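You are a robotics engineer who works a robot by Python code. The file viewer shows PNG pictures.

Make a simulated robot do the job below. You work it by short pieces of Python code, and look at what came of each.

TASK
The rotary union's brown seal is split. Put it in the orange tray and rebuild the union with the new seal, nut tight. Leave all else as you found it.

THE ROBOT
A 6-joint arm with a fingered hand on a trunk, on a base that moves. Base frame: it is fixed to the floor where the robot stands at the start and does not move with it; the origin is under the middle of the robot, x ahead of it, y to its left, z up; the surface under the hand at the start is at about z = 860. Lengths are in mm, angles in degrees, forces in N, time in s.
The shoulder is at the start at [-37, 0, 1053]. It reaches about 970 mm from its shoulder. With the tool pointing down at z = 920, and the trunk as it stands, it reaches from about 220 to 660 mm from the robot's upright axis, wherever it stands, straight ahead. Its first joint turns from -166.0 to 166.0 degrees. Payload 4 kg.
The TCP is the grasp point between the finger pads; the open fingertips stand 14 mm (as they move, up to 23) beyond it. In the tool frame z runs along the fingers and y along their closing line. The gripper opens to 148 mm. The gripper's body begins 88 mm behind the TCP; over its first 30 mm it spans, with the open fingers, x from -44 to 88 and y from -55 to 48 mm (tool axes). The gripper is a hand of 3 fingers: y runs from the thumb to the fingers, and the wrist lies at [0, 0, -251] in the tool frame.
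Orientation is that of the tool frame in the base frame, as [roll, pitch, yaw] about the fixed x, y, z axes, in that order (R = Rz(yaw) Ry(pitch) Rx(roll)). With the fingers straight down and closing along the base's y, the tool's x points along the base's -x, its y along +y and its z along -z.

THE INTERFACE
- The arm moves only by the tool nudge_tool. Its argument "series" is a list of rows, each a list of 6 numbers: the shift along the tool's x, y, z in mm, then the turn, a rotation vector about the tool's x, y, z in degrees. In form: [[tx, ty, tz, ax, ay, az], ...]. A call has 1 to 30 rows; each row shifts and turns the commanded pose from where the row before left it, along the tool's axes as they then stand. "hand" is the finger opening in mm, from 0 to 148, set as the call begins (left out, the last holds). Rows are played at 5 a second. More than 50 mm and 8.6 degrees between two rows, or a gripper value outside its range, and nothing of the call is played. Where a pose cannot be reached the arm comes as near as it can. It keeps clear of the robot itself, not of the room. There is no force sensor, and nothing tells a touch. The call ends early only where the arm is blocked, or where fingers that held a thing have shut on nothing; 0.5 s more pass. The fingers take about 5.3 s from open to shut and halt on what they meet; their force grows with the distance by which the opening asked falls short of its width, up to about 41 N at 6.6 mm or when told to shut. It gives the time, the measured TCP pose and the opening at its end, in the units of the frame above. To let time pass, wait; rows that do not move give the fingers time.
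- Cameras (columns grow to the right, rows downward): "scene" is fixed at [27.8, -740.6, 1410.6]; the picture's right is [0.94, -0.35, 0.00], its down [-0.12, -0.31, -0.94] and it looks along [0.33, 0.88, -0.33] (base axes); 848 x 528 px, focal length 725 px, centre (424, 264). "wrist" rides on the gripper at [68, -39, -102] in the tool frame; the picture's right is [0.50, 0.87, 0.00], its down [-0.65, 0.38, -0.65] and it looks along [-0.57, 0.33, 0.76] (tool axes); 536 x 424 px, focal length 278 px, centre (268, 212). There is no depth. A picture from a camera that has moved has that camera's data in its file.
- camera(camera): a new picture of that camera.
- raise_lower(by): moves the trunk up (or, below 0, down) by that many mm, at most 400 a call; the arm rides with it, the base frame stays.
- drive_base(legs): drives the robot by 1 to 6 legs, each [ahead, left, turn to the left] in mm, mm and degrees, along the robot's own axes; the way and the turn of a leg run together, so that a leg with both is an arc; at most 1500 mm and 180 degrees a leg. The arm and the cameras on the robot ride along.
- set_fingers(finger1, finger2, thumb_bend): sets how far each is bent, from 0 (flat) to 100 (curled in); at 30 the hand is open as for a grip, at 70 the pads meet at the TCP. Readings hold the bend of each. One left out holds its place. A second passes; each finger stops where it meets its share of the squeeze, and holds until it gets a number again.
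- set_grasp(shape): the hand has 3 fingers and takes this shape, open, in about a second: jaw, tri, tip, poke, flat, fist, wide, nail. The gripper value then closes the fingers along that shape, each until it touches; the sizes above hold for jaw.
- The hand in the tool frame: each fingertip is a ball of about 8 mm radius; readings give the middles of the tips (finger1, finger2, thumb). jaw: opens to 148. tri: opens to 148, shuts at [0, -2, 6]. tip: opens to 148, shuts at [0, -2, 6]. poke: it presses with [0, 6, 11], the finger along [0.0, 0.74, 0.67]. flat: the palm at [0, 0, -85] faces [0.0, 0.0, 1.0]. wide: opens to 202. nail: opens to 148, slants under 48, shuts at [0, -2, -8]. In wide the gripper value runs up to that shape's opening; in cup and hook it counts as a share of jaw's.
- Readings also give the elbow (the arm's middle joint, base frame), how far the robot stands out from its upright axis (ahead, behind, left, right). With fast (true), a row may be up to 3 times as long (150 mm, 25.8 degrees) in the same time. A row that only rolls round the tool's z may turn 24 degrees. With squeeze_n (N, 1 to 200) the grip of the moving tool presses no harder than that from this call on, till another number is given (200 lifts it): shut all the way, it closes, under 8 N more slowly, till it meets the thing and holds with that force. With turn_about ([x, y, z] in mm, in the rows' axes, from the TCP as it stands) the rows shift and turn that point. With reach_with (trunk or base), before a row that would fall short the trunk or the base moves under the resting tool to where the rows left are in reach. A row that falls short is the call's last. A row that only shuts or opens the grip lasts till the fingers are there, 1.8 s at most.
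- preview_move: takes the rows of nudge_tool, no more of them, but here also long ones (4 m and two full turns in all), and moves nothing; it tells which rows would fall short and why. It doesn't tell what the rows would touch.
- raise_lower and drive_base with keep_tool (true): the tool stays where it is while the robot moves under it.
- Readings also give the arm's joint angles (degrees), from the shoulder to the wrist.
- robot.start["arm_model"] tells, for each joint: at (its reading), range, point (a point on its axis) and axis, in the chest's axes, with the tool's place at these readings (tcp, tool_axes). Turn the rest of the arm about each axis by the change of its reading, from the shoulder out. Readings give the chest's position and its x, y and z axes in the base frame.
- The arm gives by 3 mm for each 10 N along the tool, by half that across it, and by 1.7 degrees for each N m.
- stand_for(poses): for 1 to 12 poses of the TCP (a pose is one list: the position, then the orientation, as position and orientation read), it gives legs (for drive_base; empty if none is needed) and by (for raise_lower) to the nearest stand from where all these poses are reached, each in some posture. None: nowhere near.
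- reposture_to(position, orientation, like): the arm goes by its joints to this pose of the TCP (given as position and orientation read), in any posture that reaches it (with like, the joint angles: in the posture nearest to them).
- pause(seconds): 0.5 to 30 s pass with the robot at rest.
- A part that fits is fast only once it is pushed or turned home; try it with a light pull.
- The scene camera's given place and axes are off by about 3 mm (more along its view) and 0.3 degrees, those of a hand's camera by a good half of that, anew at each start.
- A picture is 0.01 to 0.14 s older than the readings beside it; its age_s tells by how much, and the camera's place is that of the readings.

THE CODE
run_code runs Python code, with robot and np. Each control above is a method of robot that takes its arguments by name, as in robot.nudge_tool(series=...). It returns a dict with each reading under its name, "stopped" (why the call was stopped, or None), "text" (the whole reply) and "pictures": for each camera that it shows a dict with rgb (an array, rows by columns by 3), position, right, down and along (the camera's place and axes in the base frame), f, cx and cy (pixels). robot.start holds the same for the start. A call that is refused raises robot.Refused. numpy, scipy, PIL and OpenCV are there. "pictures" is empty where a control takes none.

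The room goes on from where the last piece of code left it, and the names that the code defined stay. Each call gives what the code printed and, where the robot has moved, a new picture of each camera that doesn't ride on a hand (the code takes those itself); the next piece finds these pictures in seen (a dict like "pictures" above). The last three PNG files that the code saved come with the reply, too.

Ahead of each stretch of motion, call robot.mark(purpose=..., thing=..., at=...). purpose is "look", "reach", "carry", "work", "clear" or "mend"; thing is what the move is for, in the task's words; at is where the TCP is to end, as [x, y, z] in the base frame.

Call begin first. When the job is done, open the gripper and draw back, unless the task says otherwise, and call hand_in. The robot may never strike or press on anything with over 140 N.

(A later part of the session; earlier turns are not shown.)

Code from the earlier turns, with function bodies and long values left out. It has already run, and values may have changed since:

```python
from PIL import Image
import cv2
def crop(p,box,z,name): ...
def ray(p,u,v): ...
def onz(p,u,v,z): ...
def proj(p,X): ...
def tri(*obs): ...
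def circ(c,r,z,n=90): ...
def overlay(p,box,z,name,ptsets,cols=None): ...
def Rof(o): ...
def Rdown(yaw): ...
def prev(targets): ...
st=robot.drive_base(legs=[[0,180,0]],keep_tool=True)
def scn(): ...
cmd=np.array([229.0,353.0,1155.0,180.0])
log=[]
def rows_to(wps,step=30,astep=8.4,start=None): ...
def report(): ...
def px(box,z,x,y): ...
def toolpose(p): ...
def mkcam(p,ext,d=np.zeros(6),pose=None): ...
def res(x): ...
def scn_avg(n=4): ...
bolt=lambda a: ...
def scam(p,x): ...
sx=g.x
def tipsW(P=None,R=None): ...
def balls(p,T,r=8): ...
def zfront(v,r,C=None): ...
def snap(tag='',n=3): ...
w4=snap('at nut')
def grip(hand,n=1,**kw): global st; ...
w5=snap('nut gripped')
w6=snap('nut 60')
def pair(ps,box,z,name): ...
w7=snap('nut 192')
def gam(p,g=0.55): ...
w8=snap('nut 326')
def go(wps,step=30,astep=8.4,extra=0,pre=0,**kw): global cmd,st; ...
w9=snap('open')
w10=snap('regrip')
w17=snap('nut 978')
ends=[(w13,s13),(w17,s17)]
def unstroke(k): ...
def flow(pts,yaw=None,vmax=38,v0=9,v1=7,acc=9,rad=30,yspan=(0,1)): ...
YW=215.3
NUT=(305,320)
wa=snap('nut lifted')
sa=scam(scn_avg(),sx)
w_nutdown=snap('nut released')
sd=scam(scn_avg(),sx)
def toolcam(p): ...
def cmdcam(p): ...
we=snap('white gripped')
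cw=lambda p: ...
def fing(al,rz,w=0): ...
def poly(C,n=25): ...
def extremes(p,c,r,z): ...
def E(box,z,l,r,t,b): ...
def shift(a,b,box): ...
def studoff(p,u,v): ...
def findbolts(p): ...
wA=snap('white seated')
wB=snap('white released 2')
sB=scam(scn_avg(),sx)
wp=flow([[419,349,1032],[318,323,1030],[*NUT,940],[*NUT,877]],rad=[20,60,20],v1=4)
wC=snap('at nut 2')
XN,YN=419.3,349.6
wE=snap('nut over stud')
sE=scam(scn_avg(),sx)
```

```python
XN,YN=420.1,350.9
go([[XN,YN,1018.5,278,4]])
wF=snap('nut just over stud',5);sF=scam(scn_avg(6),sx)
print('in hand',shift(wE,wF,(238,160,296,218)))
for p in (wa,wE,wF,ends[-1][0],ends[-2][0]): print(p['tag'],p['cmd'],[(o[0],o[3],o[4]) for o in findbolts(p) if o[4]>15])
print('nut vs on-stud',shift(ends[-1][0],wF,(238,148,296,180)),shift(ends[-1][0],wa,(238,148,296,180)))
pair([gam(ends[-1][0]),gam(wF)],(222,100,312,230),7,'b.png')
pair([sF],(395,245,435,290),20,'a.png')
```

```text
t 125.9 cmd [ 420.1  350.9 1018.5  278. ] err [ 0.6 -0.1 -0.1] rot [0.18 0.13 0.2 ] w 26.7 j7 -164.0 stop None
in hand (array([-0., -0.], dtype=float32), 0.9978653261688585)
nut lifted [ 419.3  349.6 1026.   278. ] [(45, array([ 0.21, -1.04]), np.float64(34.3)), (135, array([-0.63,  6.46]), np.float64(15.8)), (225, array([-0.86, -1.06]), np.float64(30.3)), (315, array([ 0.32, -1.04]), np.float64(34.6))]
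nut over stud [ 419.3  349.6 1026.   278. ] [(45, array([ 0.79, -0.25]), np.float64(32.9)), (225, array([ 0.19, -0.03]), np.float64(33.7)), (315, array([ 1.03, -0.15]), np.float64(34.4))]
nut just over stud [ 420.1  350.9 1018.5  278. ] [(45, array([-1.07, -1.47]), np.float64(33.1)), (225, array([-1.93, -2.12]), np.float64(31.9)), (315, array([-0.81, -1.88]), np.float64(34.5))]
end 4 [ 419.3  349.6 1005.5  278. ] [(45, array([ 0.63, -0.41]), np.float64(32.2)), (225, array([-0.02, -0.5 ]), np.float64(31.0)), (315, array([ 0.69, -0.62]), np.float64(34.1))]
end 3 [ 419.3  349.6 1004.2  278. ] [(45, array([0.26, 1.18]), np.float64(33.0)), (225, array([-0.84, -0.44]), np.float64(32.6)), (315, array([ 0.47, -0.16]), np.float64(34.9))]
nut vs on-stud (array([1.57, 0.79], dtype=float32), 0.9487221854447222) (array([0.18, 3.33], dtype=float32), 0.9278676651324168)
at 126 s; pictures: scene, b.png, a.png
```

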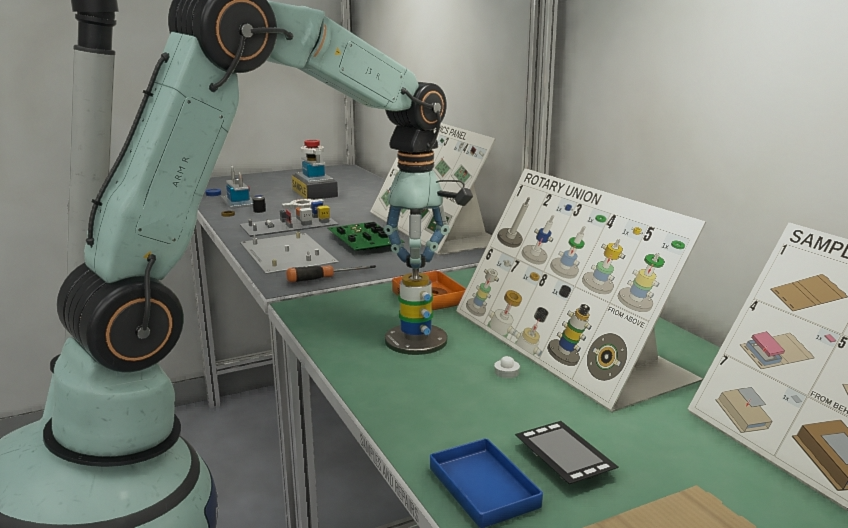

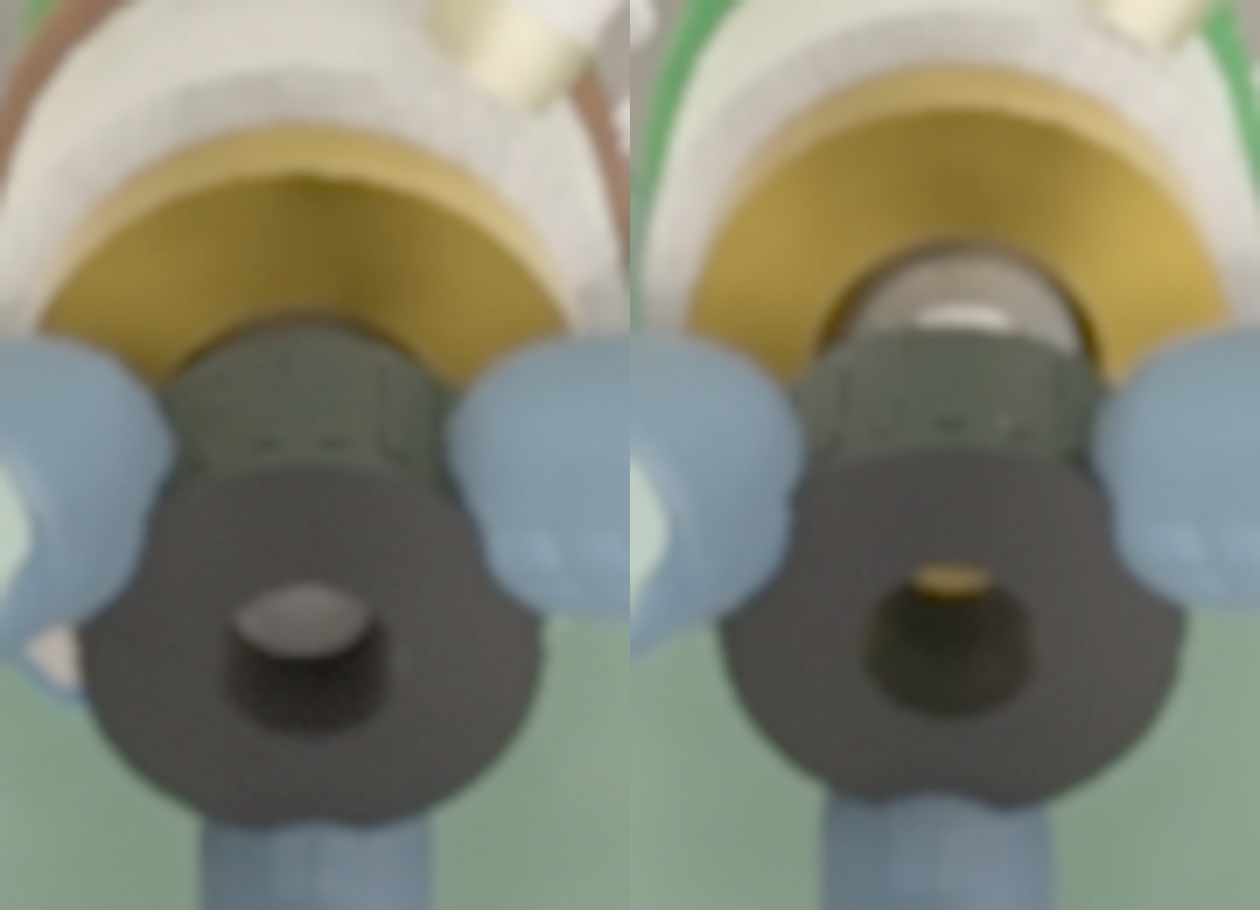

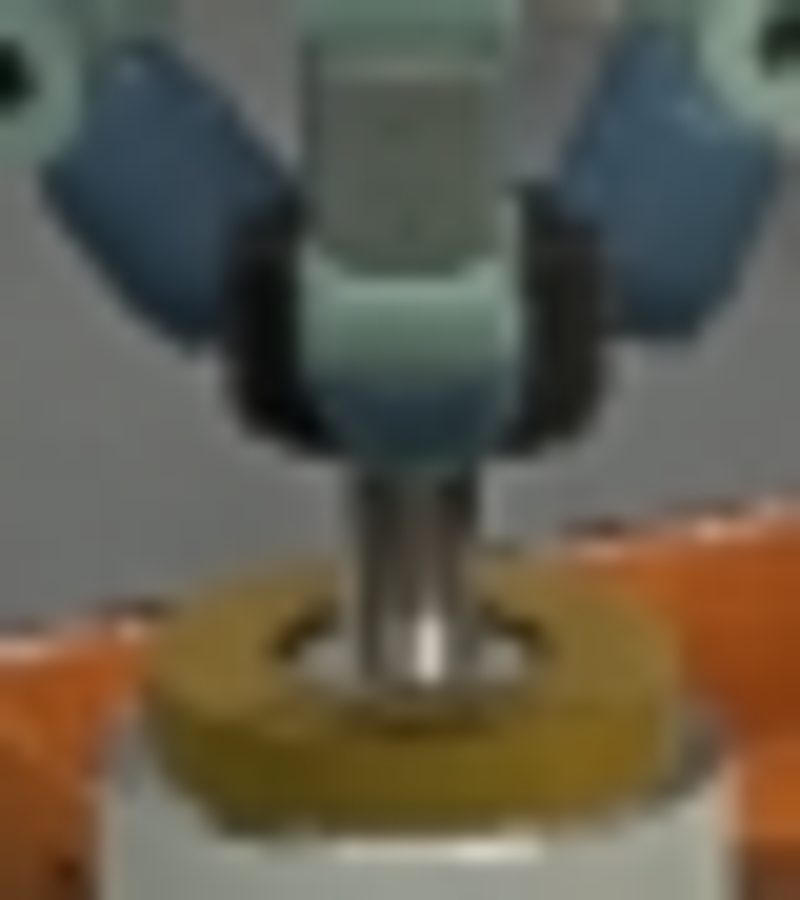

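```python
XN,YN=419.6,350.5
go([[XN,YN,1017,276],[XN,YN,1011,264,2]])
wG=snap('nut entering');sG=scam(scn_avg(),sx);print(st['fingertips'])
print('in hand',shift(wF,wG,(238,160,296,218)))
pair([gam(wF),gam(wG)],(222,100,312,230),7,'b.png')
pair([sF,sG],(395,245,435,290),14,'a.png')
```

```text
t 126.9 cmd [ 419.6  350.5 1011.   264. ] err [-0.7 -1.2 -0.8] rot [0.21 0.08 0.5 ] w 26.7 j7 -150.3 stop None
[[18.3, 10.0, 4.0], [-18.5, 10.9, 5.7], [-0.3, -19.1, 5.4]]
in hand (array([ 0.67, -0.06], dtype=float32), 0.9650779371387741)
at 127 s; pictures: scene, b.png, a.png
```

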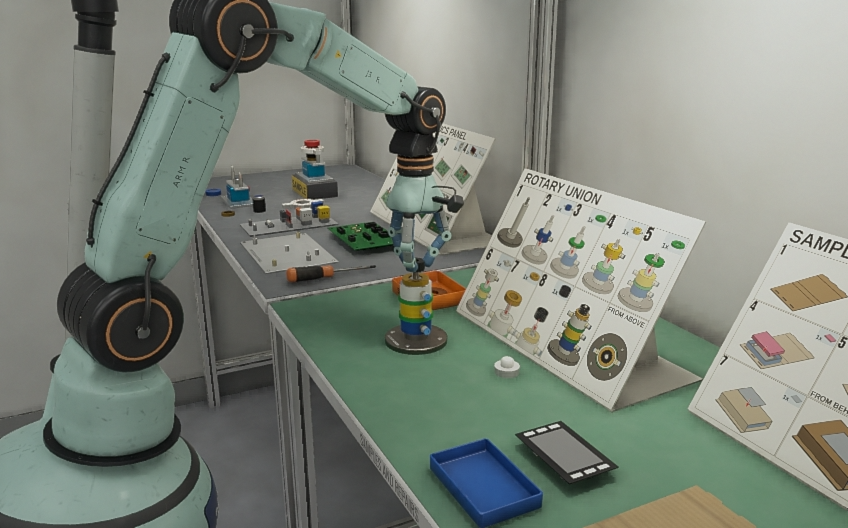

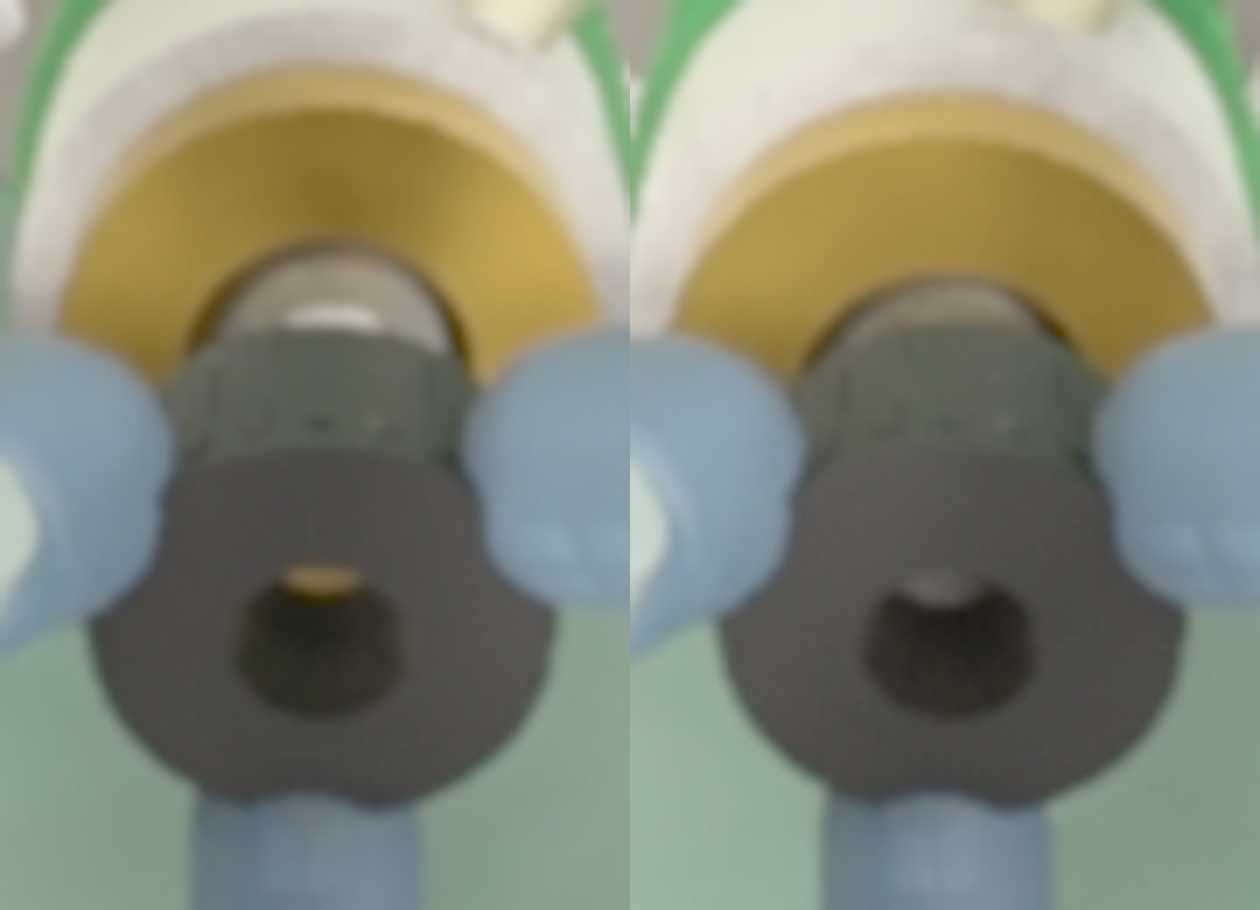

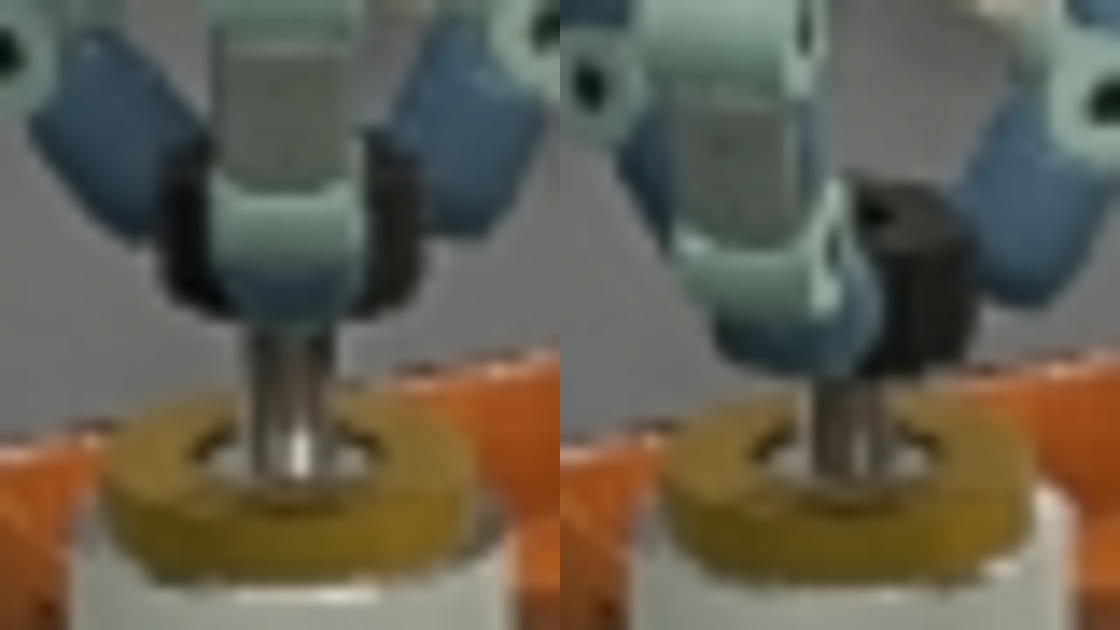

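```python
robot.mark(purpose='work',thing='nut (screw on)',at=[419.2,349.7,1001])
go([[419.7,350.4,1002,258,3],[419.3,349.8,1001.7,208]])
wH=snap('nut start');sH=scam(scn_avg(),sx);print(st['fingertips'])
pair([gam(ends[-2][0]),gam(wH)],(222,115,312,235),6,'b.png')
pair([ends[-2][1],sH],(395,245,435,290),14,'a.png')
```

```text
t 129.3 cmd [ 419.3  349.8 1001.7  208. ] err [ 0.5 -0.2  0.6] rot [0.22 0.01 0.4 ] w 26.7 j7 -94.1 stop None
[[18.3, 10.0, 4.0], [-17.5, 9.3, 5.3], [-0.3, -19.1, 5.4]]
at 129 s; pictures: scene, b.png, a.png
```

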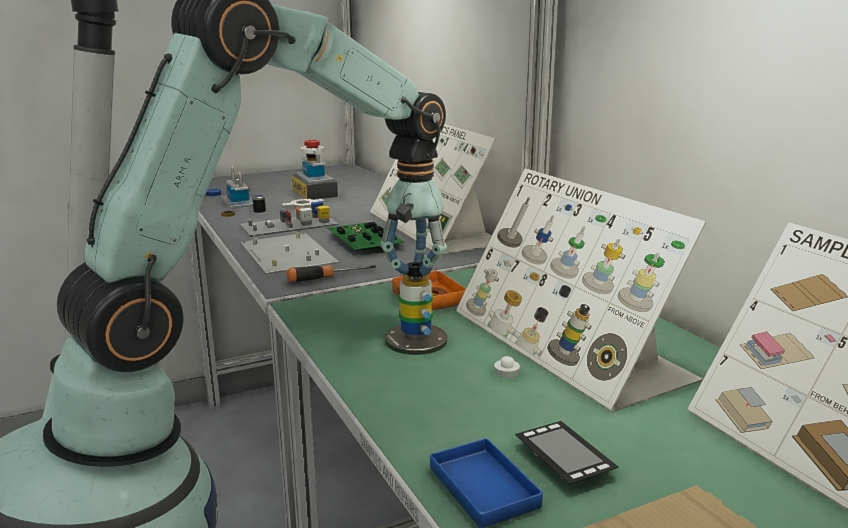

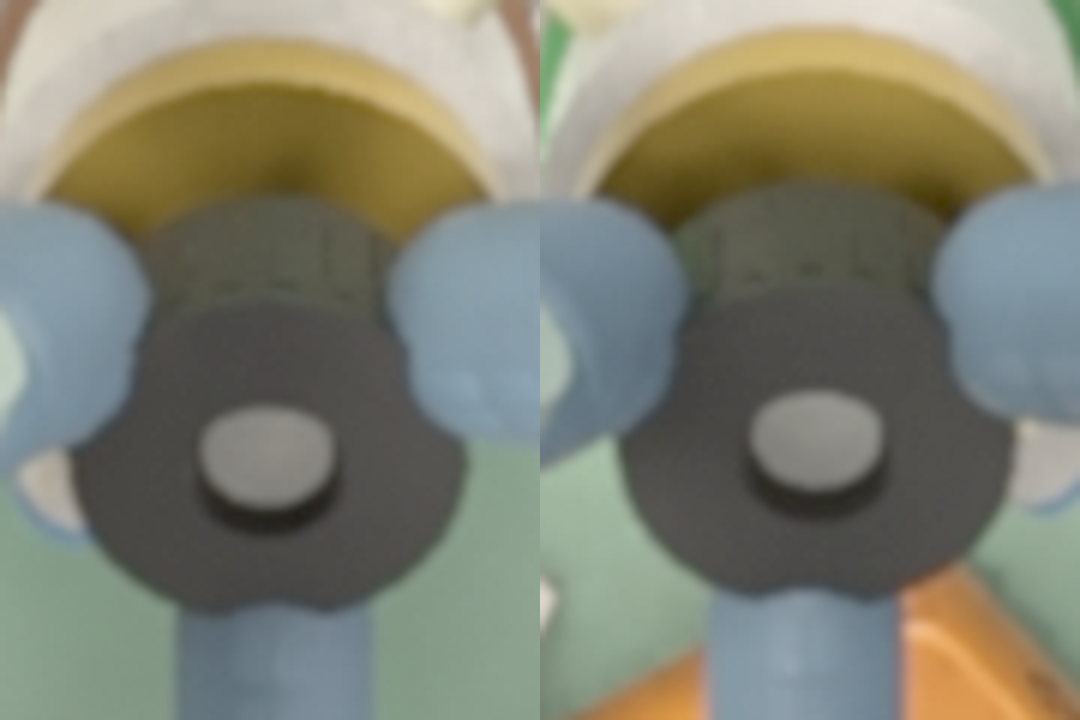

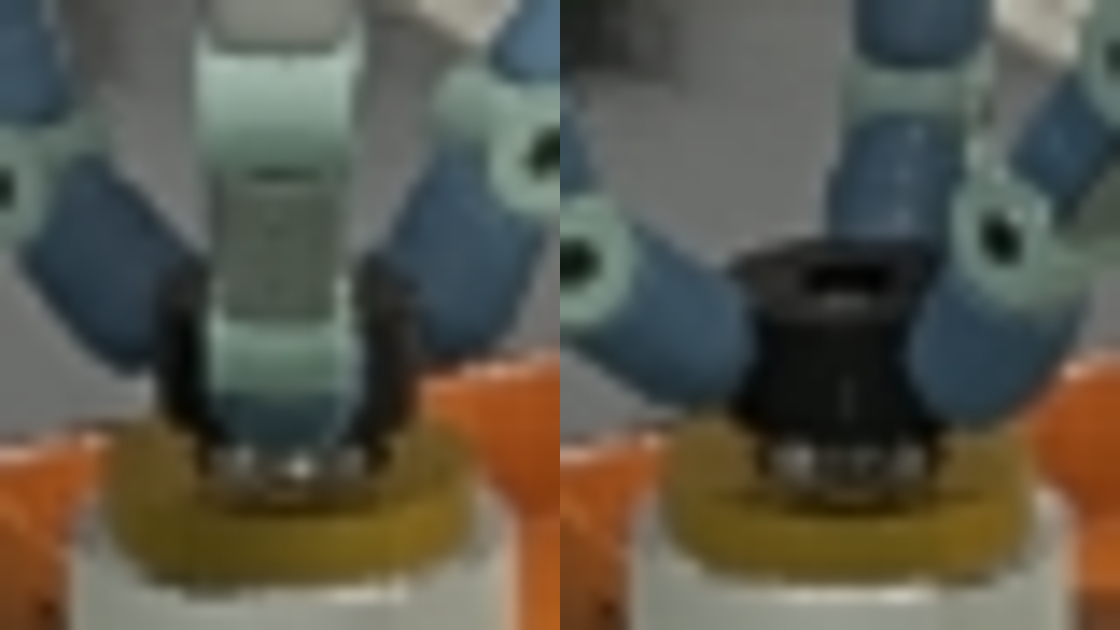

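```python
XN,YN=419.2,349.7
go([[XN,YN,1001.2,200],[XN,YN,1001.2,-48]],astep=18)
wI=snap('on 1');sI=scam(scn_avg(),sx);print(st['fingertips'])
pair([gam(wH),gam(wI),gam(w17)],(222,115,312,235),5,'b.png')
pair([sH,sI],(385,245,450,355),8,'a.png')
```

```text
t 132.6 cmd [ 419.2  349.7 1001.2  -48. ] err [ 0.2  0.8 -1. ] rot [0.23 0.34 0.1 ] w 26.8 j7 162.1 stop None
[[18.3, 10.0, 4.0], [-18.0, 9.7, 5.0], [-0.3, -19.1, 5.4]]
at 133 s; pictures: scene, b.png, a.png
```

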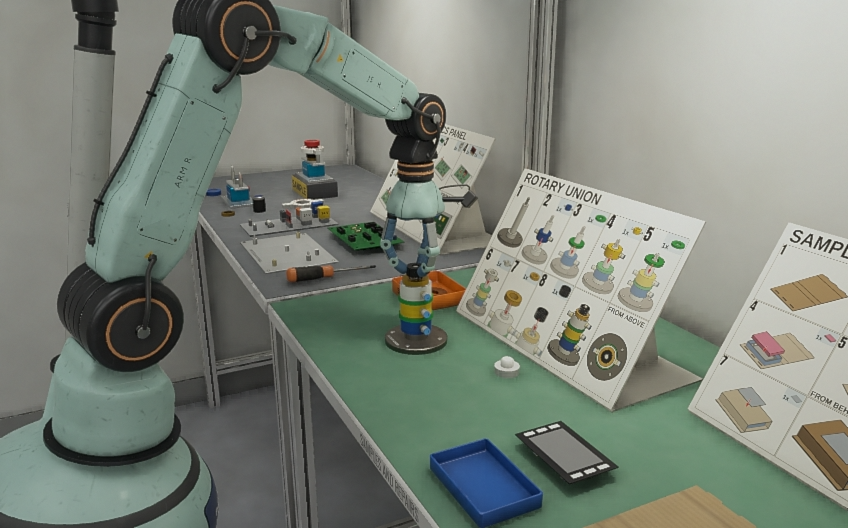

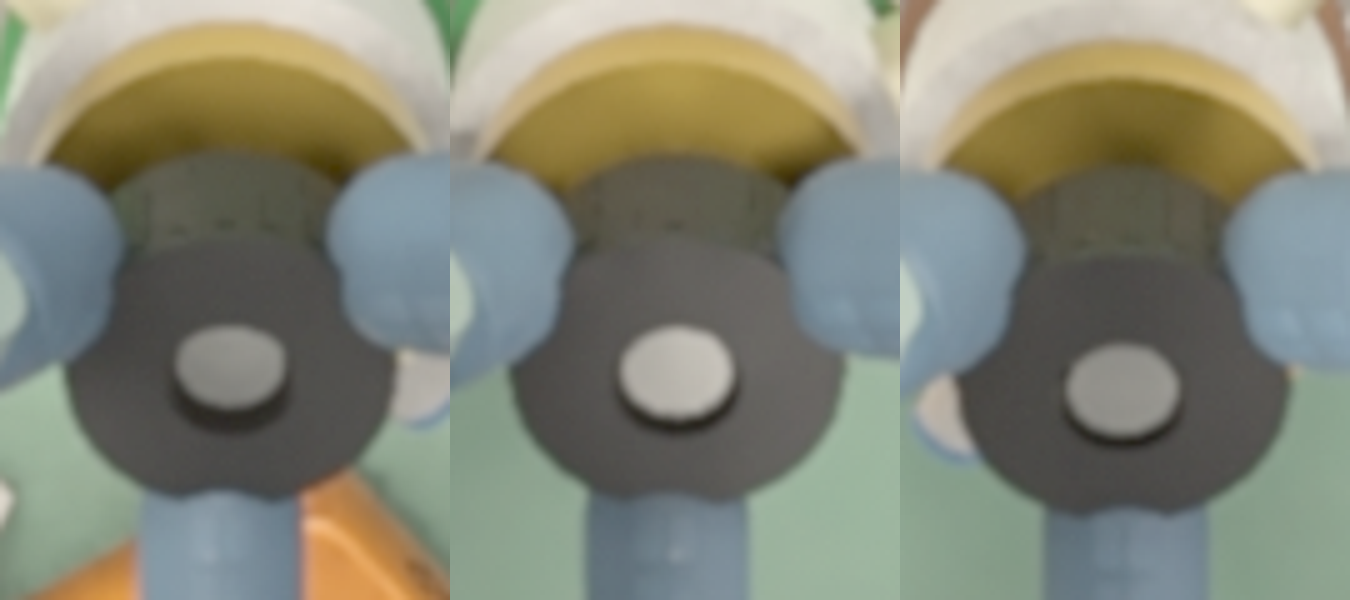

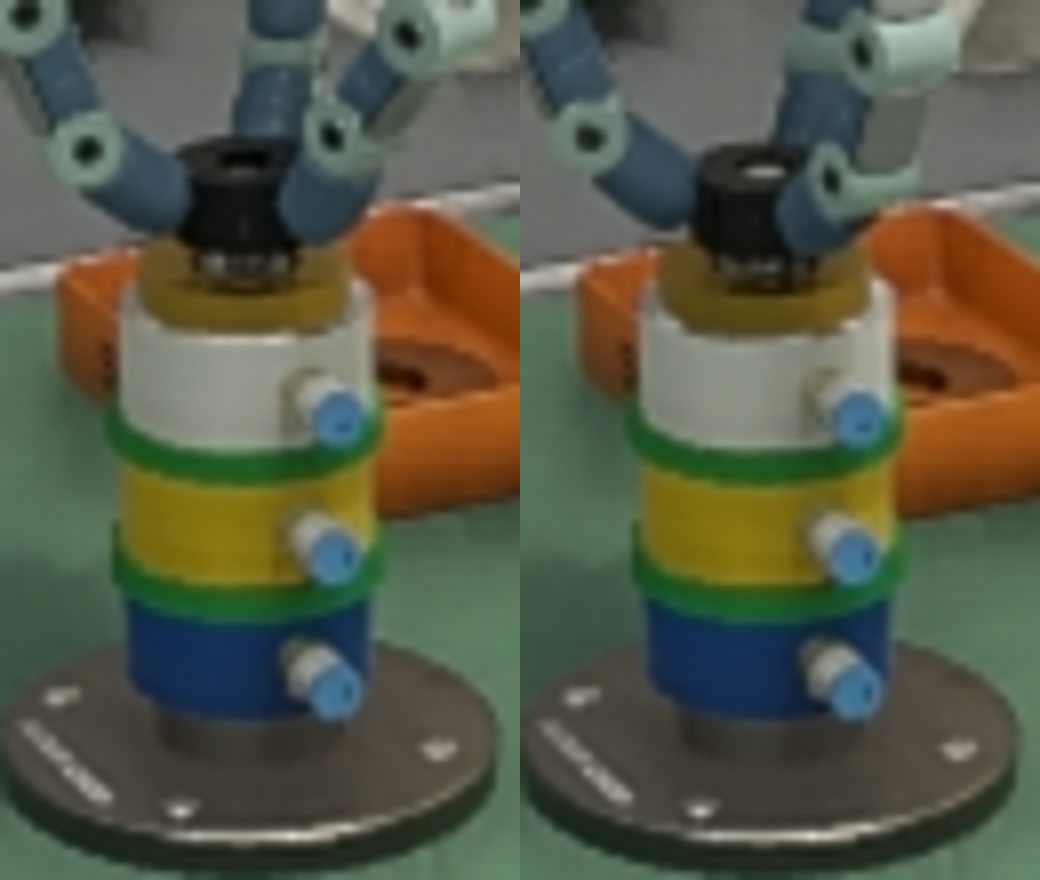

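```python
ons=[]
def onstroke(zg,y0=278,y1=-48):
    robot.mark(purpose='work',thing='nut (screw on)',at=[XN,YN,zg-1])
    go([[XN,YN,zg,cmd[3]+8],[XN,YN,zg,y0]],astep=23,pre=1,hand=42)
    go([[XN,YN,zg,y0]],hand=0,squeeze_n=200)
    assert 24<st['gripper_width']<33
    go([[XN,YN,zg-.8,y0-8],[XN,YN,zg-.8,y1]],astep=22)
    ons.append((snap('on'),scam(scn_avg(),sx)))
    return st['stopped'] is None and abs(log[-1][2][2])<0.9
for zg in (1000.5,999.2,997.9):
    if not onstroke(zg): break
pair([gam(o[0]) for o in ons],(222,115,312,235),5,'b.png')
pair([o[1] for o in ons],(390,250,445,355),8,'a.png')
```

```text
t 136.9 cmd [ 419.2  349.7 1000.5  278. ] err [ 0.9 -0.5 -0.8] rot [-0.11  0.08  0.4 ] w 42.9 j7 -163.9 stop None
t 138.3 cmd [ 419.2  349.7 1000.5  278. ] err [ 0.3  0.6 -2.5] rot [-0.11  0.08  0.4 ] w 27.6 j7 -163.7 stop None
t 142.0 cmd [419.2 349.7 999.7 -48. ] err [ 0.8  0.8 -2.4] rot [0.29 0.13 0.4 ] w 27.6 j7 161.9 stop None
t 146.5 cmd [419.2 349.7 999.2 278. ] err [ 0.  -1.6 -0.3] rot [0.3  0.04 0.3 ] w 44.1 j7 -164.1 stop None
t 148.7 cmd [419.2 349.7 999.2 278. ] err [-0.1 -1.5 -0.8] rot [0.18 0.13 0.3 ] w 28.2 j7 -164.1 stop None
t 152.4 cmd [419.2 349.7 998.4 -48. ] err [ 0.2 -0.1 -1.9] rot [0.09 0.35 0.2 ] w 28.9 j7 162.1 stop None
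t 156.7 cmd [419.2 349.7 997.9 278. ] err [ 0.5 -0.5  0.5] rot [0.07 0.21 0.4 ] w 42.6 j7 -164.2 stop None
t 158.1 cmd [419.2 349.7 997.9 278. ] err [ 0.9 -0.6  0.3] rot [0.17 0.23 0.2 ] w 27.8 j7 -164.0 stop None
t 161.7 cmd [419.2 349.7 997.1 -48. ] err [-0.2  0.2 -1.4] rot [ 0.28 -0.01  0.2 ] w 27.8 j7 162.0 stop None
at 162 s; pictures: scene, b.png, a.png
```

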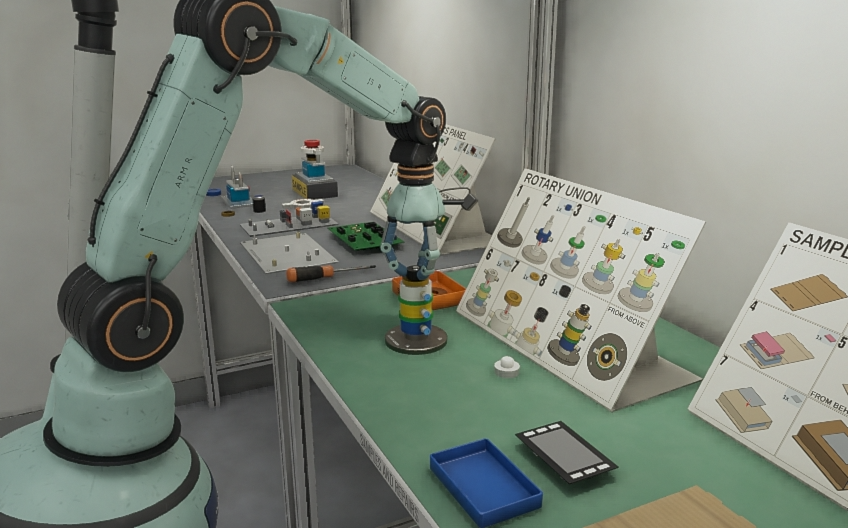

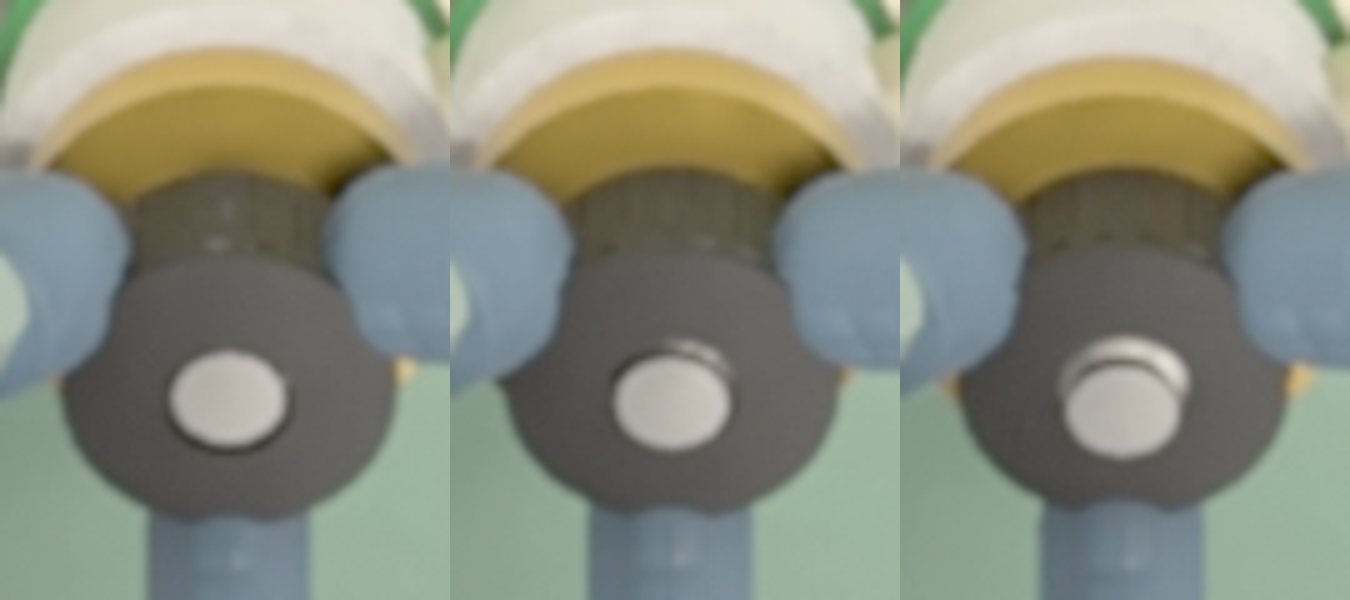

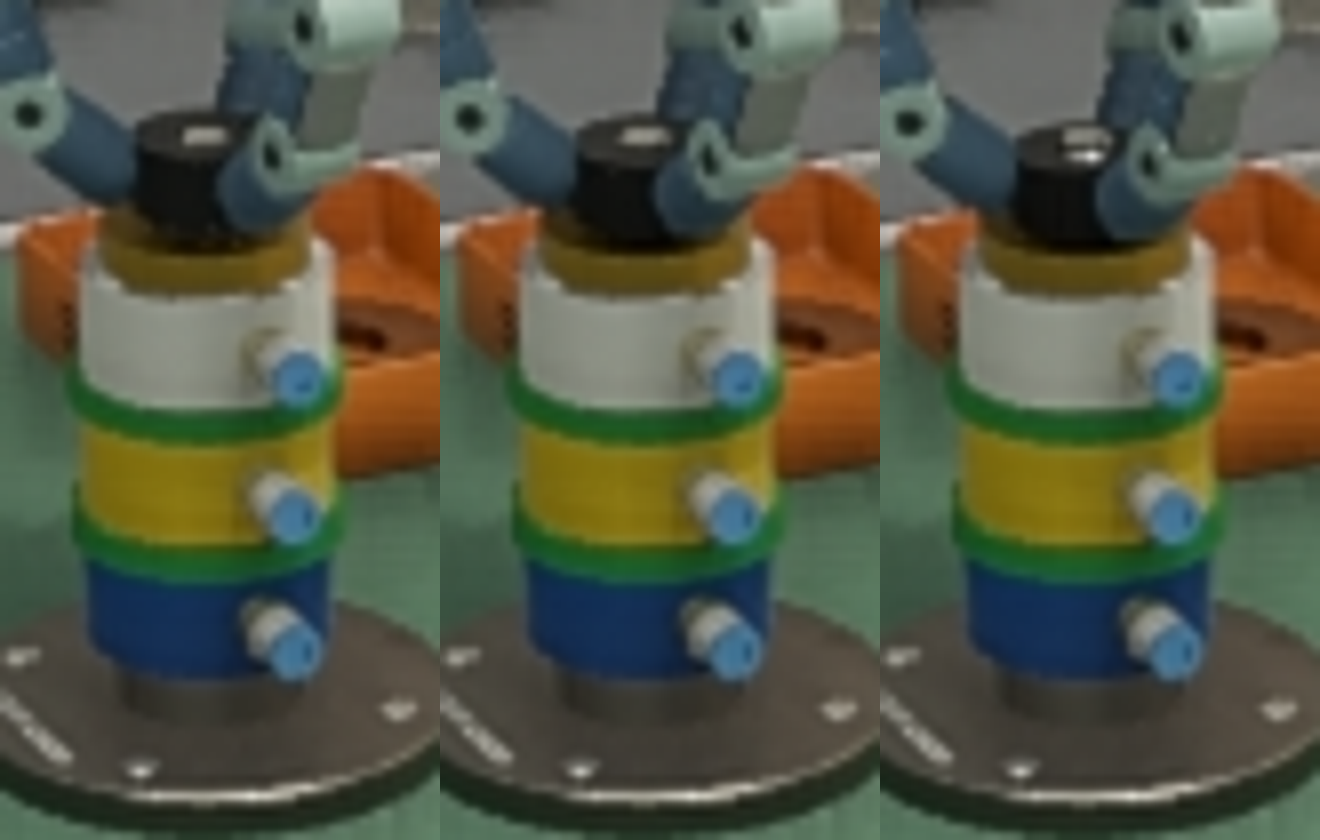

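```python
robot.mark(purpose='work',thing='nut (tighten)',at=[XN,YN,996.3])
zg=996.5
go([[XN,YN,zg,-40],[XN,YN,zg,210]],astep=23,pre=1,hand=42)
go([[XN,YN,zg,210]],hand=0,squeeze_n=200)
T=[(snap('t0',5),scam(scn_avg(),sx))];print(st['fingertips'])
for y in (150,120,95):
    go([[XN,YN,zg,y]],astep=13);print(st['fingertips'])
    T.append((snap('t',5),scam(scn_avg(),sx)))
    if st['stopped'] or log[-1][2][2]>0.8: break
pair([gam(o[0],.45) for o in T],(230,135,305,225),5,'b.png')
pair([o[1] for o in T],(390,250,445,355),6,'a.png')
```

```text
t 166.0 cmd [419.2 349.7 996.5 210. ] err [-0.8 -0.5 -1.3] rot [0.26 0.15 0.1 ] w 44.0 j7 -96.0 stop None
t 168.2 cmd [419.2 349.7 996.5 210. ] err [-0.1 -0.9 -0.5] rot [ 0.33  0.42 -0.  ] w 29.9 j7 -96.0 stop None
[[17.9, 10.3, 4.9], [-17.2, 10.1, 4.4], [-0.5, -19.5, 4.1]]
t 169.6 cmd [419.2 349.7 996.5 150. ] err [-0.1 -0.8 -0.7] rot [0.14 0.04 0.1 ] w 29.9 j7 -35.7 stop None
[[18.8, 9.6, 5.0], [-16.6, 10.1, 5.4], [-0.2, -19.6, 4.3]]
t 170.6 cmd [419.2 349.7 996.5 120. ] err [-0.3 -1.  -0.9] rot [ 0.27 -0.07  0.2 ] w 29.9 j7 -5.9 stop None
[[18.8, 9.6, 5.0], [-16.6, 10.1, 5.4], [-0.2, -19.6, 4.3]]
t 171.5 cmd [419.2 349.7 996.5  95. ] err [-1.2 -0.7 -1.2] rot [0. 0. 0.] w 29.9 j7 19.4 stop None
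[[17.0, 10.3, 4.8], [-18.0, 8.1, 5.0], [-0.2, -19.6, 4.3]]
at 171 s; pictures: scene, b.png, a.png
```

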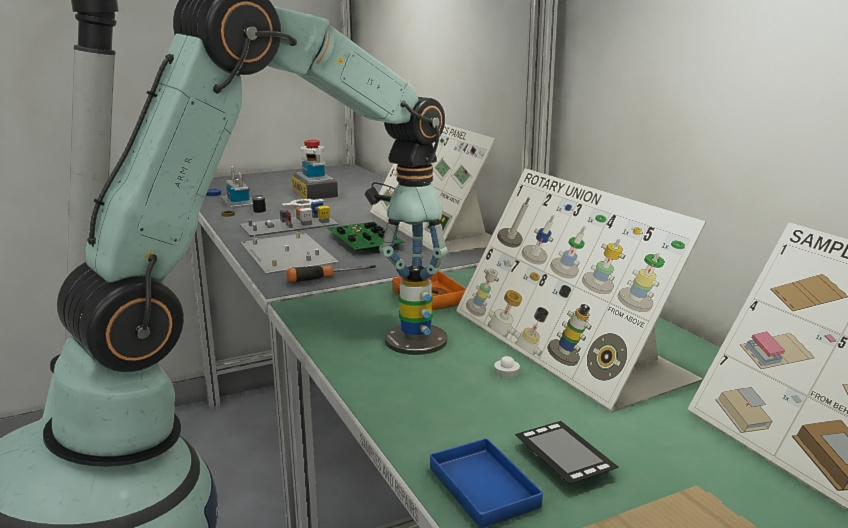

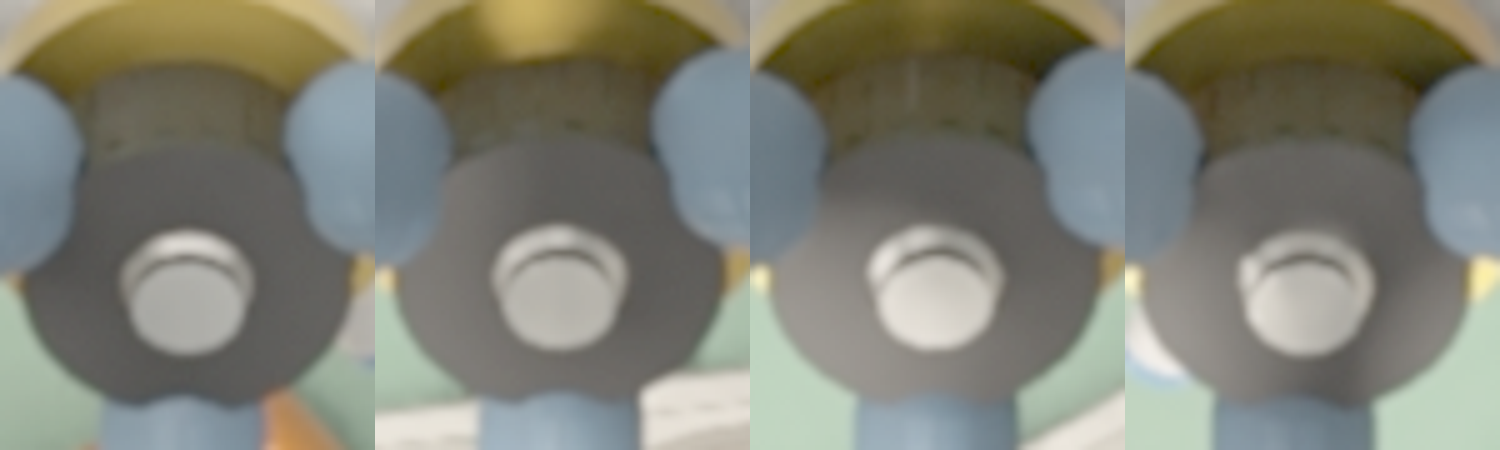

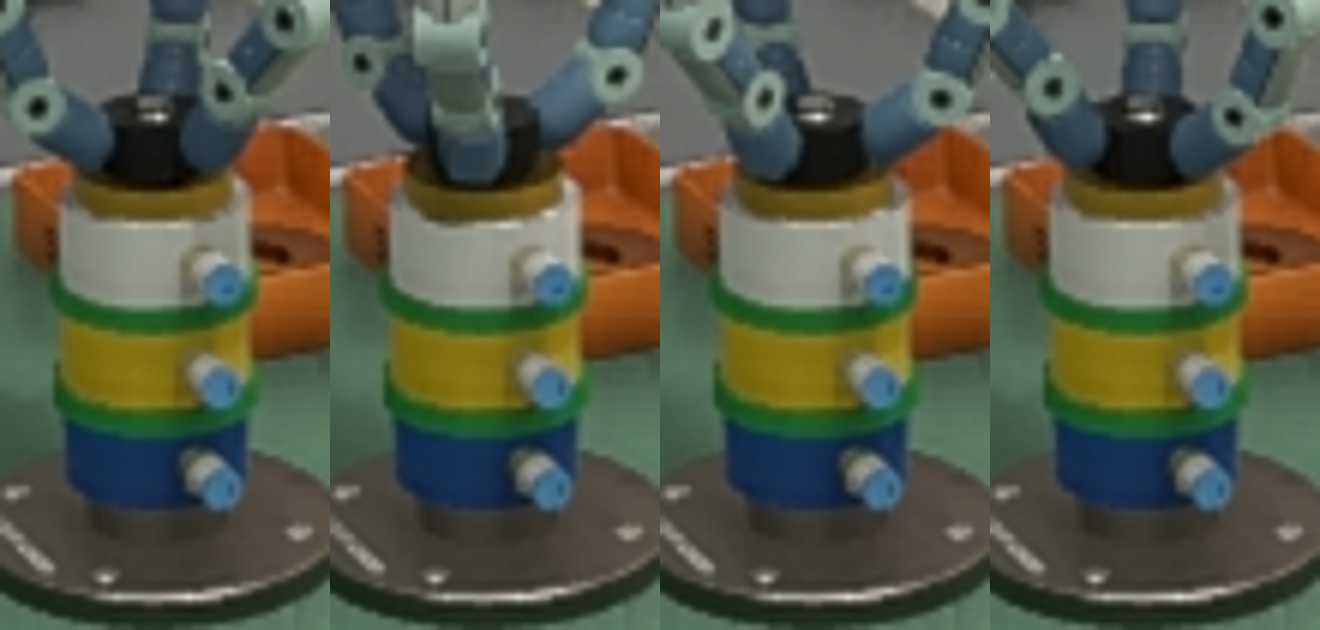

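```python
for y in (70,45,20):
    go([[XN,YN,zg,y]],astep=13);print(st['fingertips'])
    T.append((snap('t',5),scam(scn_avg(),sx)))
    if st['stopped'] or log[-1][2][2]>0.7: break
pair([gam(o[0],.45) for o in T[-4:]],(230,135,305,225),5,'b.png')
pair([o[1] for o in T[-4:]],(390,250,445,355),6,'a.png')
```

```text
t 172.3 cmd [419.2 349.7 996.5  70. ] err [ 0.9  0.4 -1.3] rot [-0.09  0.03  0.4 ] w 29.0 j7 44.3 stop None
[[13.5, 12.1, 4.6], [-19.4, 7.2, 4.5], [-0.2, -19.6, 4.3]]
t 173.1 cmd [419.2 349.7 996.5  45. ] err [ 0.2 -0.1 -0.8] rot [-0.07 -0.07  0.2 ] w 29.2 j7 69.3 stop None
[[16.0, 9.9, 3.7], [-16.9, 9.6, 4.7], [-0.6, -20.8, 4.2]]
t 173.9 cmd [419.2 349.7 996.5  20. ] err [-0.8 -2.  -0.2] rot [-0.16  0.15  0.3 ] w 28.9 j7 94.1 stop None
[[18.7, 7.1, 4.9], [-13.8, 10.4, 3.9], [-0.6, -20.8, 4.2]]
at 174 s; pictures: scene, b.png, a.png
```

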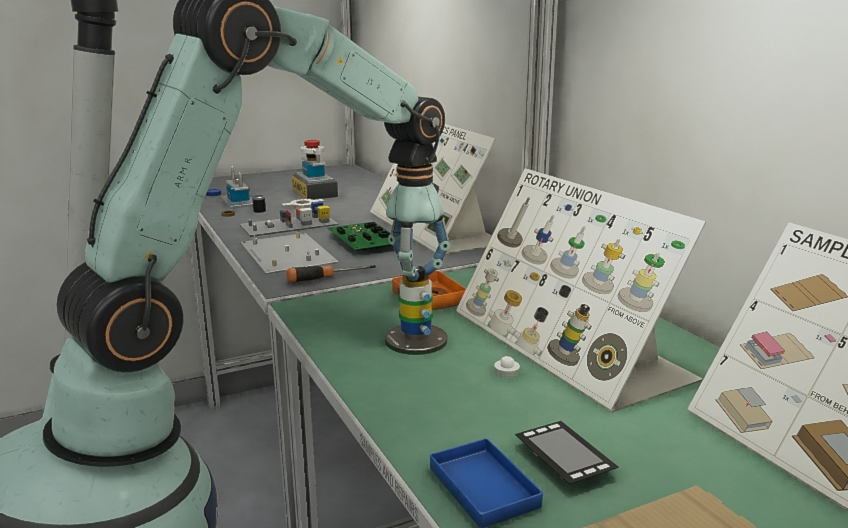

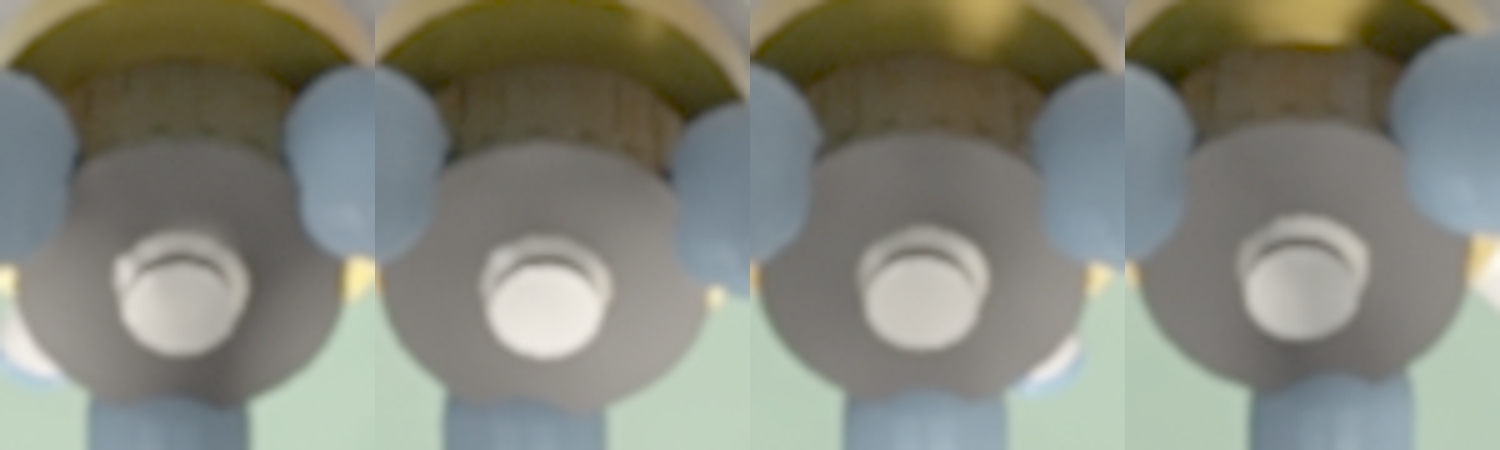

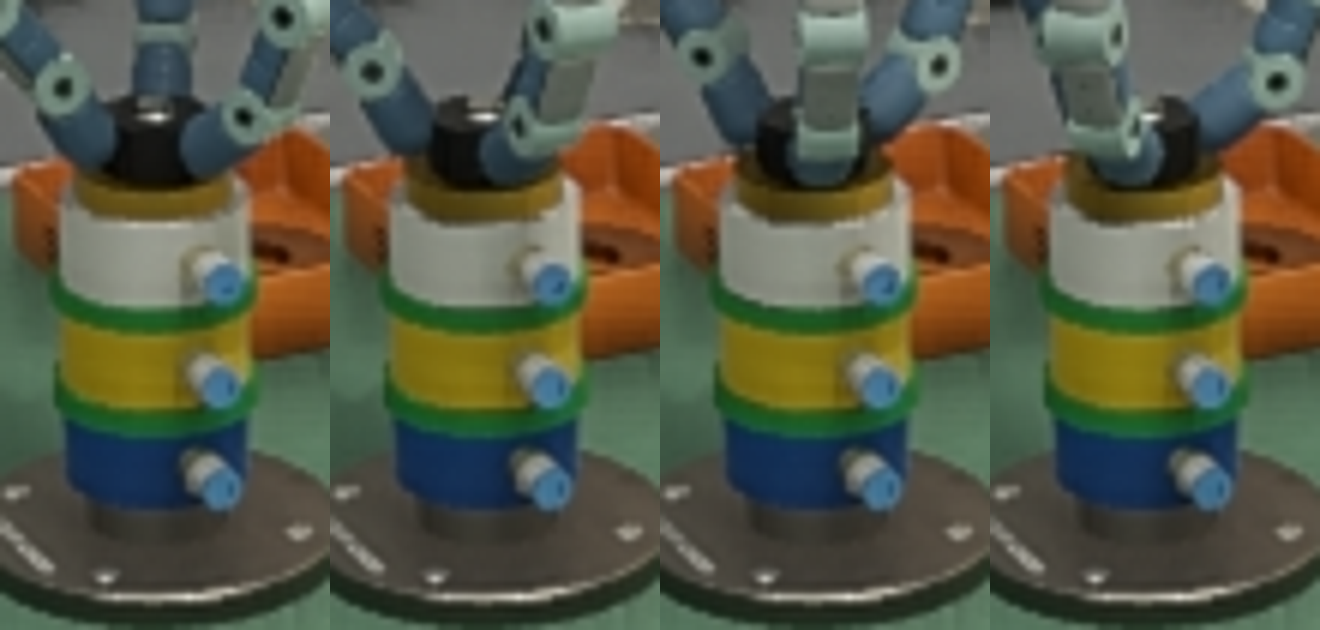

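```python
from scipy.ndimage import map_coordinates,gaussian_filter
def studtip(p):
    g=p['rgb'].astype(float).mean(2)[172:216,248:286];G=cv2.resize(g,None,fx=8,fy=8,interpolation=cv2.INTER_CUBIC)
    thr=(np.percentile(G,25)+np.percentile(G,88))/2;m=(G>thr).astype(np.uint8);n,lab=cv2.connectedComponents(m);m=lab==lab[190,150]
    ys,xs=np.nonzero(m);yb=ys.max();return 248+(xs[ys>yb-50].mean()+.5)/8,172+(yb+1)/8
def unwrap(p,R_=15.2):
    c=cmdcam(p);u,v=studtip(p);az=p['cmd'][3]+30
    C=onz(c,u,v,996.3)[:2]+5.1*np.array([np.cos(np.radians(az)),np.sin(np.radians(az))])
    A=np.radians(az+np.arange(-50,50,.25));Z=np.arange(994,976,-.2)
    X=np.stack(np.broadcast_arrays(C[0]+R_*np.cos(A)[None],C[1]+R_*np.sin(A)[None],Z[:,None]),-1)
    uv=proj(c,X);g=np.log(p['rgb'].astype(float).mean(2)+3)
    I=map_coordinates(g,[uv[...,1]-.5,uv[...,0]-.5],order=3);I=I-gaussian_filter(I,(0,20))
    return np.clip(128+I*700,0,255).astype(np.uint8)
L=[o[0] for o in T];Rr=[w4,w5,w6,w7,w8,ons[-1][0],w9]
im=np.hstack([np.vstack([np.pad(unwrap(p),3) for p in L]),np.vstack([np.pad(unwrap(p),3) for p in Rr])])
Image.fromarray(cv2.resize(im,None,fx=1.5,fy=1.5)).save('a.png')
print([p['cmd'][3] for p in L],[np.round(studtip(p),2) for p in L+Rr])
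```

```text
[np.float64(210.0), np.float64(150.0), np.float64(120.0), np.float64(95.0), np.float64(70.0), np.float64(45.0), np.float64(20.0)] [array([267.61, 205.5 ]), array([266.84, 204.75]), array([266.71, 205.12]), array([265.49, 206.  ]), array([264.29, 206.62]), array([264.58, 204.62]), array([265.04, 202.5 ]), array([266.46, 205.62]), array([267.48, 207.38]), array([267.22, 207.75]), array([267.07, 207.25]), array([267.13, 205.5 ]), array([266.87, 206.25]), array([266.06, 205.38])]
at 174 s; pictures: a.png
```

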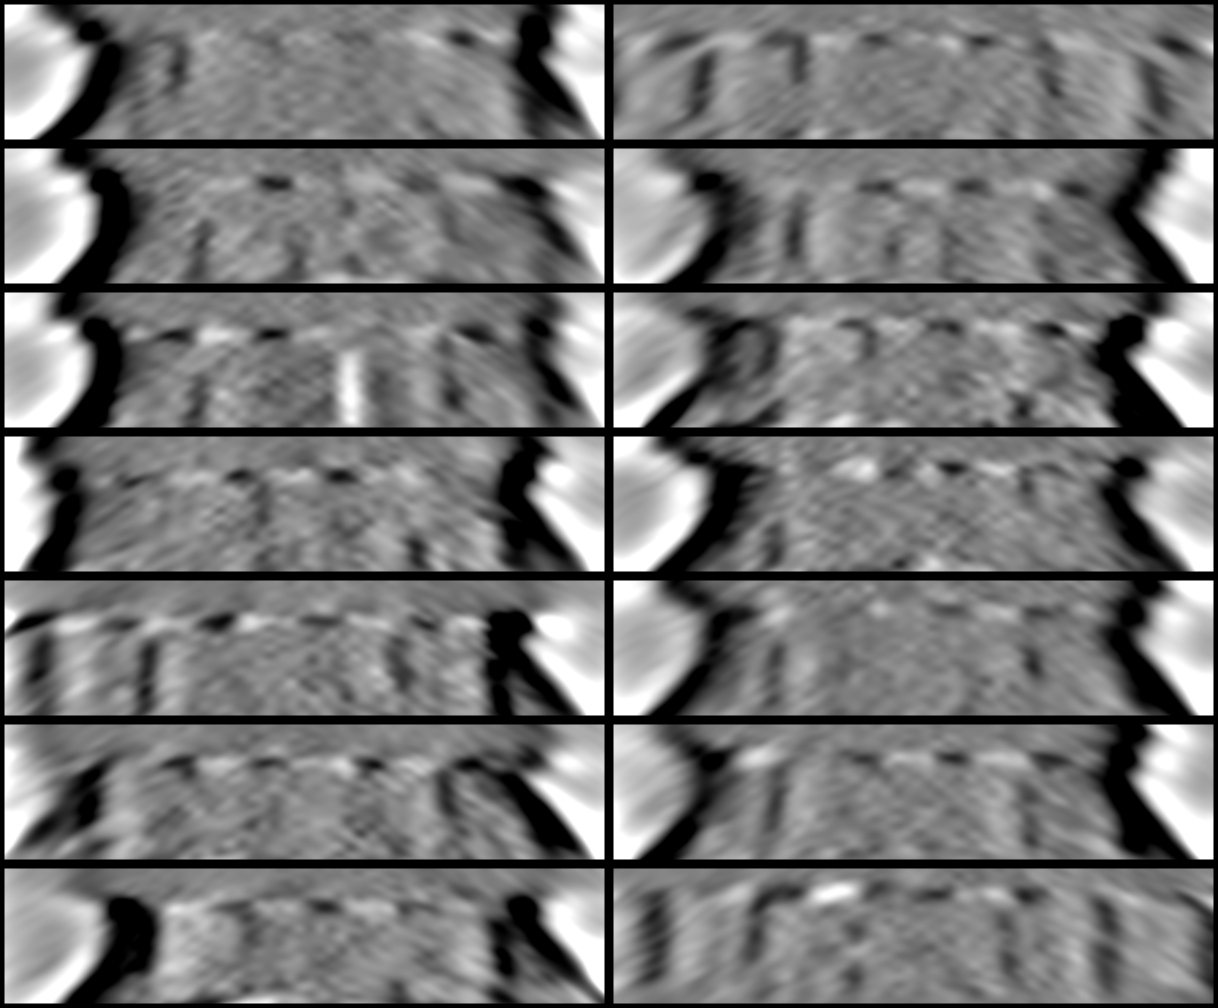

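```python
def prof(p):
    u,v=studtip(p);g=(p['rgb'].astype(float).mean(2))
    vs=np.arange(v-50,v+6,.05);return vs-v,np.mean([map_coordinates(g,[vs-.5,np.full_like(vs,u+du-.5)],order=3) for du in np.arange(-2,2.1,.5)],0)
def meas(p):
    x,y=prof(p);d=np.gradient(gaussian_filter(y,8))
    def cen(lo,hi,sg):
        m=(x>lo)&(x<hi);k=np.argmax(sg*d[m]);x0=x[m][k];mm=abs(x-x0)<1.2;wt=np.clip(sg*d[mm],0,None)**2;return (x[mm]*wt).sum()/wt.sum()
    a=cen(-3,3,-1);b=cen(-28,-21.5,1);return round(a-b,2)
for n,p in [('w4 0',w4),('w5 0',w5),('w6 60',w6),('w7 192',w7),('w8 326',w8),('w9 326',w9),('w10 326',w10),('on3',ons[1][0]),('on4',ons[2][0])]+[('T%d'%o[0]['cmd'][3],o[0]) for o in T]: print(n,meas(p))
pair([gam(p) for p in (w5,ons[2][0],w6,T[-1][0])],(247,172,287,214),9,'a.png')
```

```text
w4 0 24.38
w5 0 24.27
w6 60 23.28
w7 192 23.18
w8 326 22.28
w9 326 22.25
w10 326 22.38
on3 21.66
on4 23.2
T210 23.54
T150 24.0
T120 23.94
T95 24.01
T70 23.79
T45 24.01
T20 24.16
at 174 s; pictures: a.png
```

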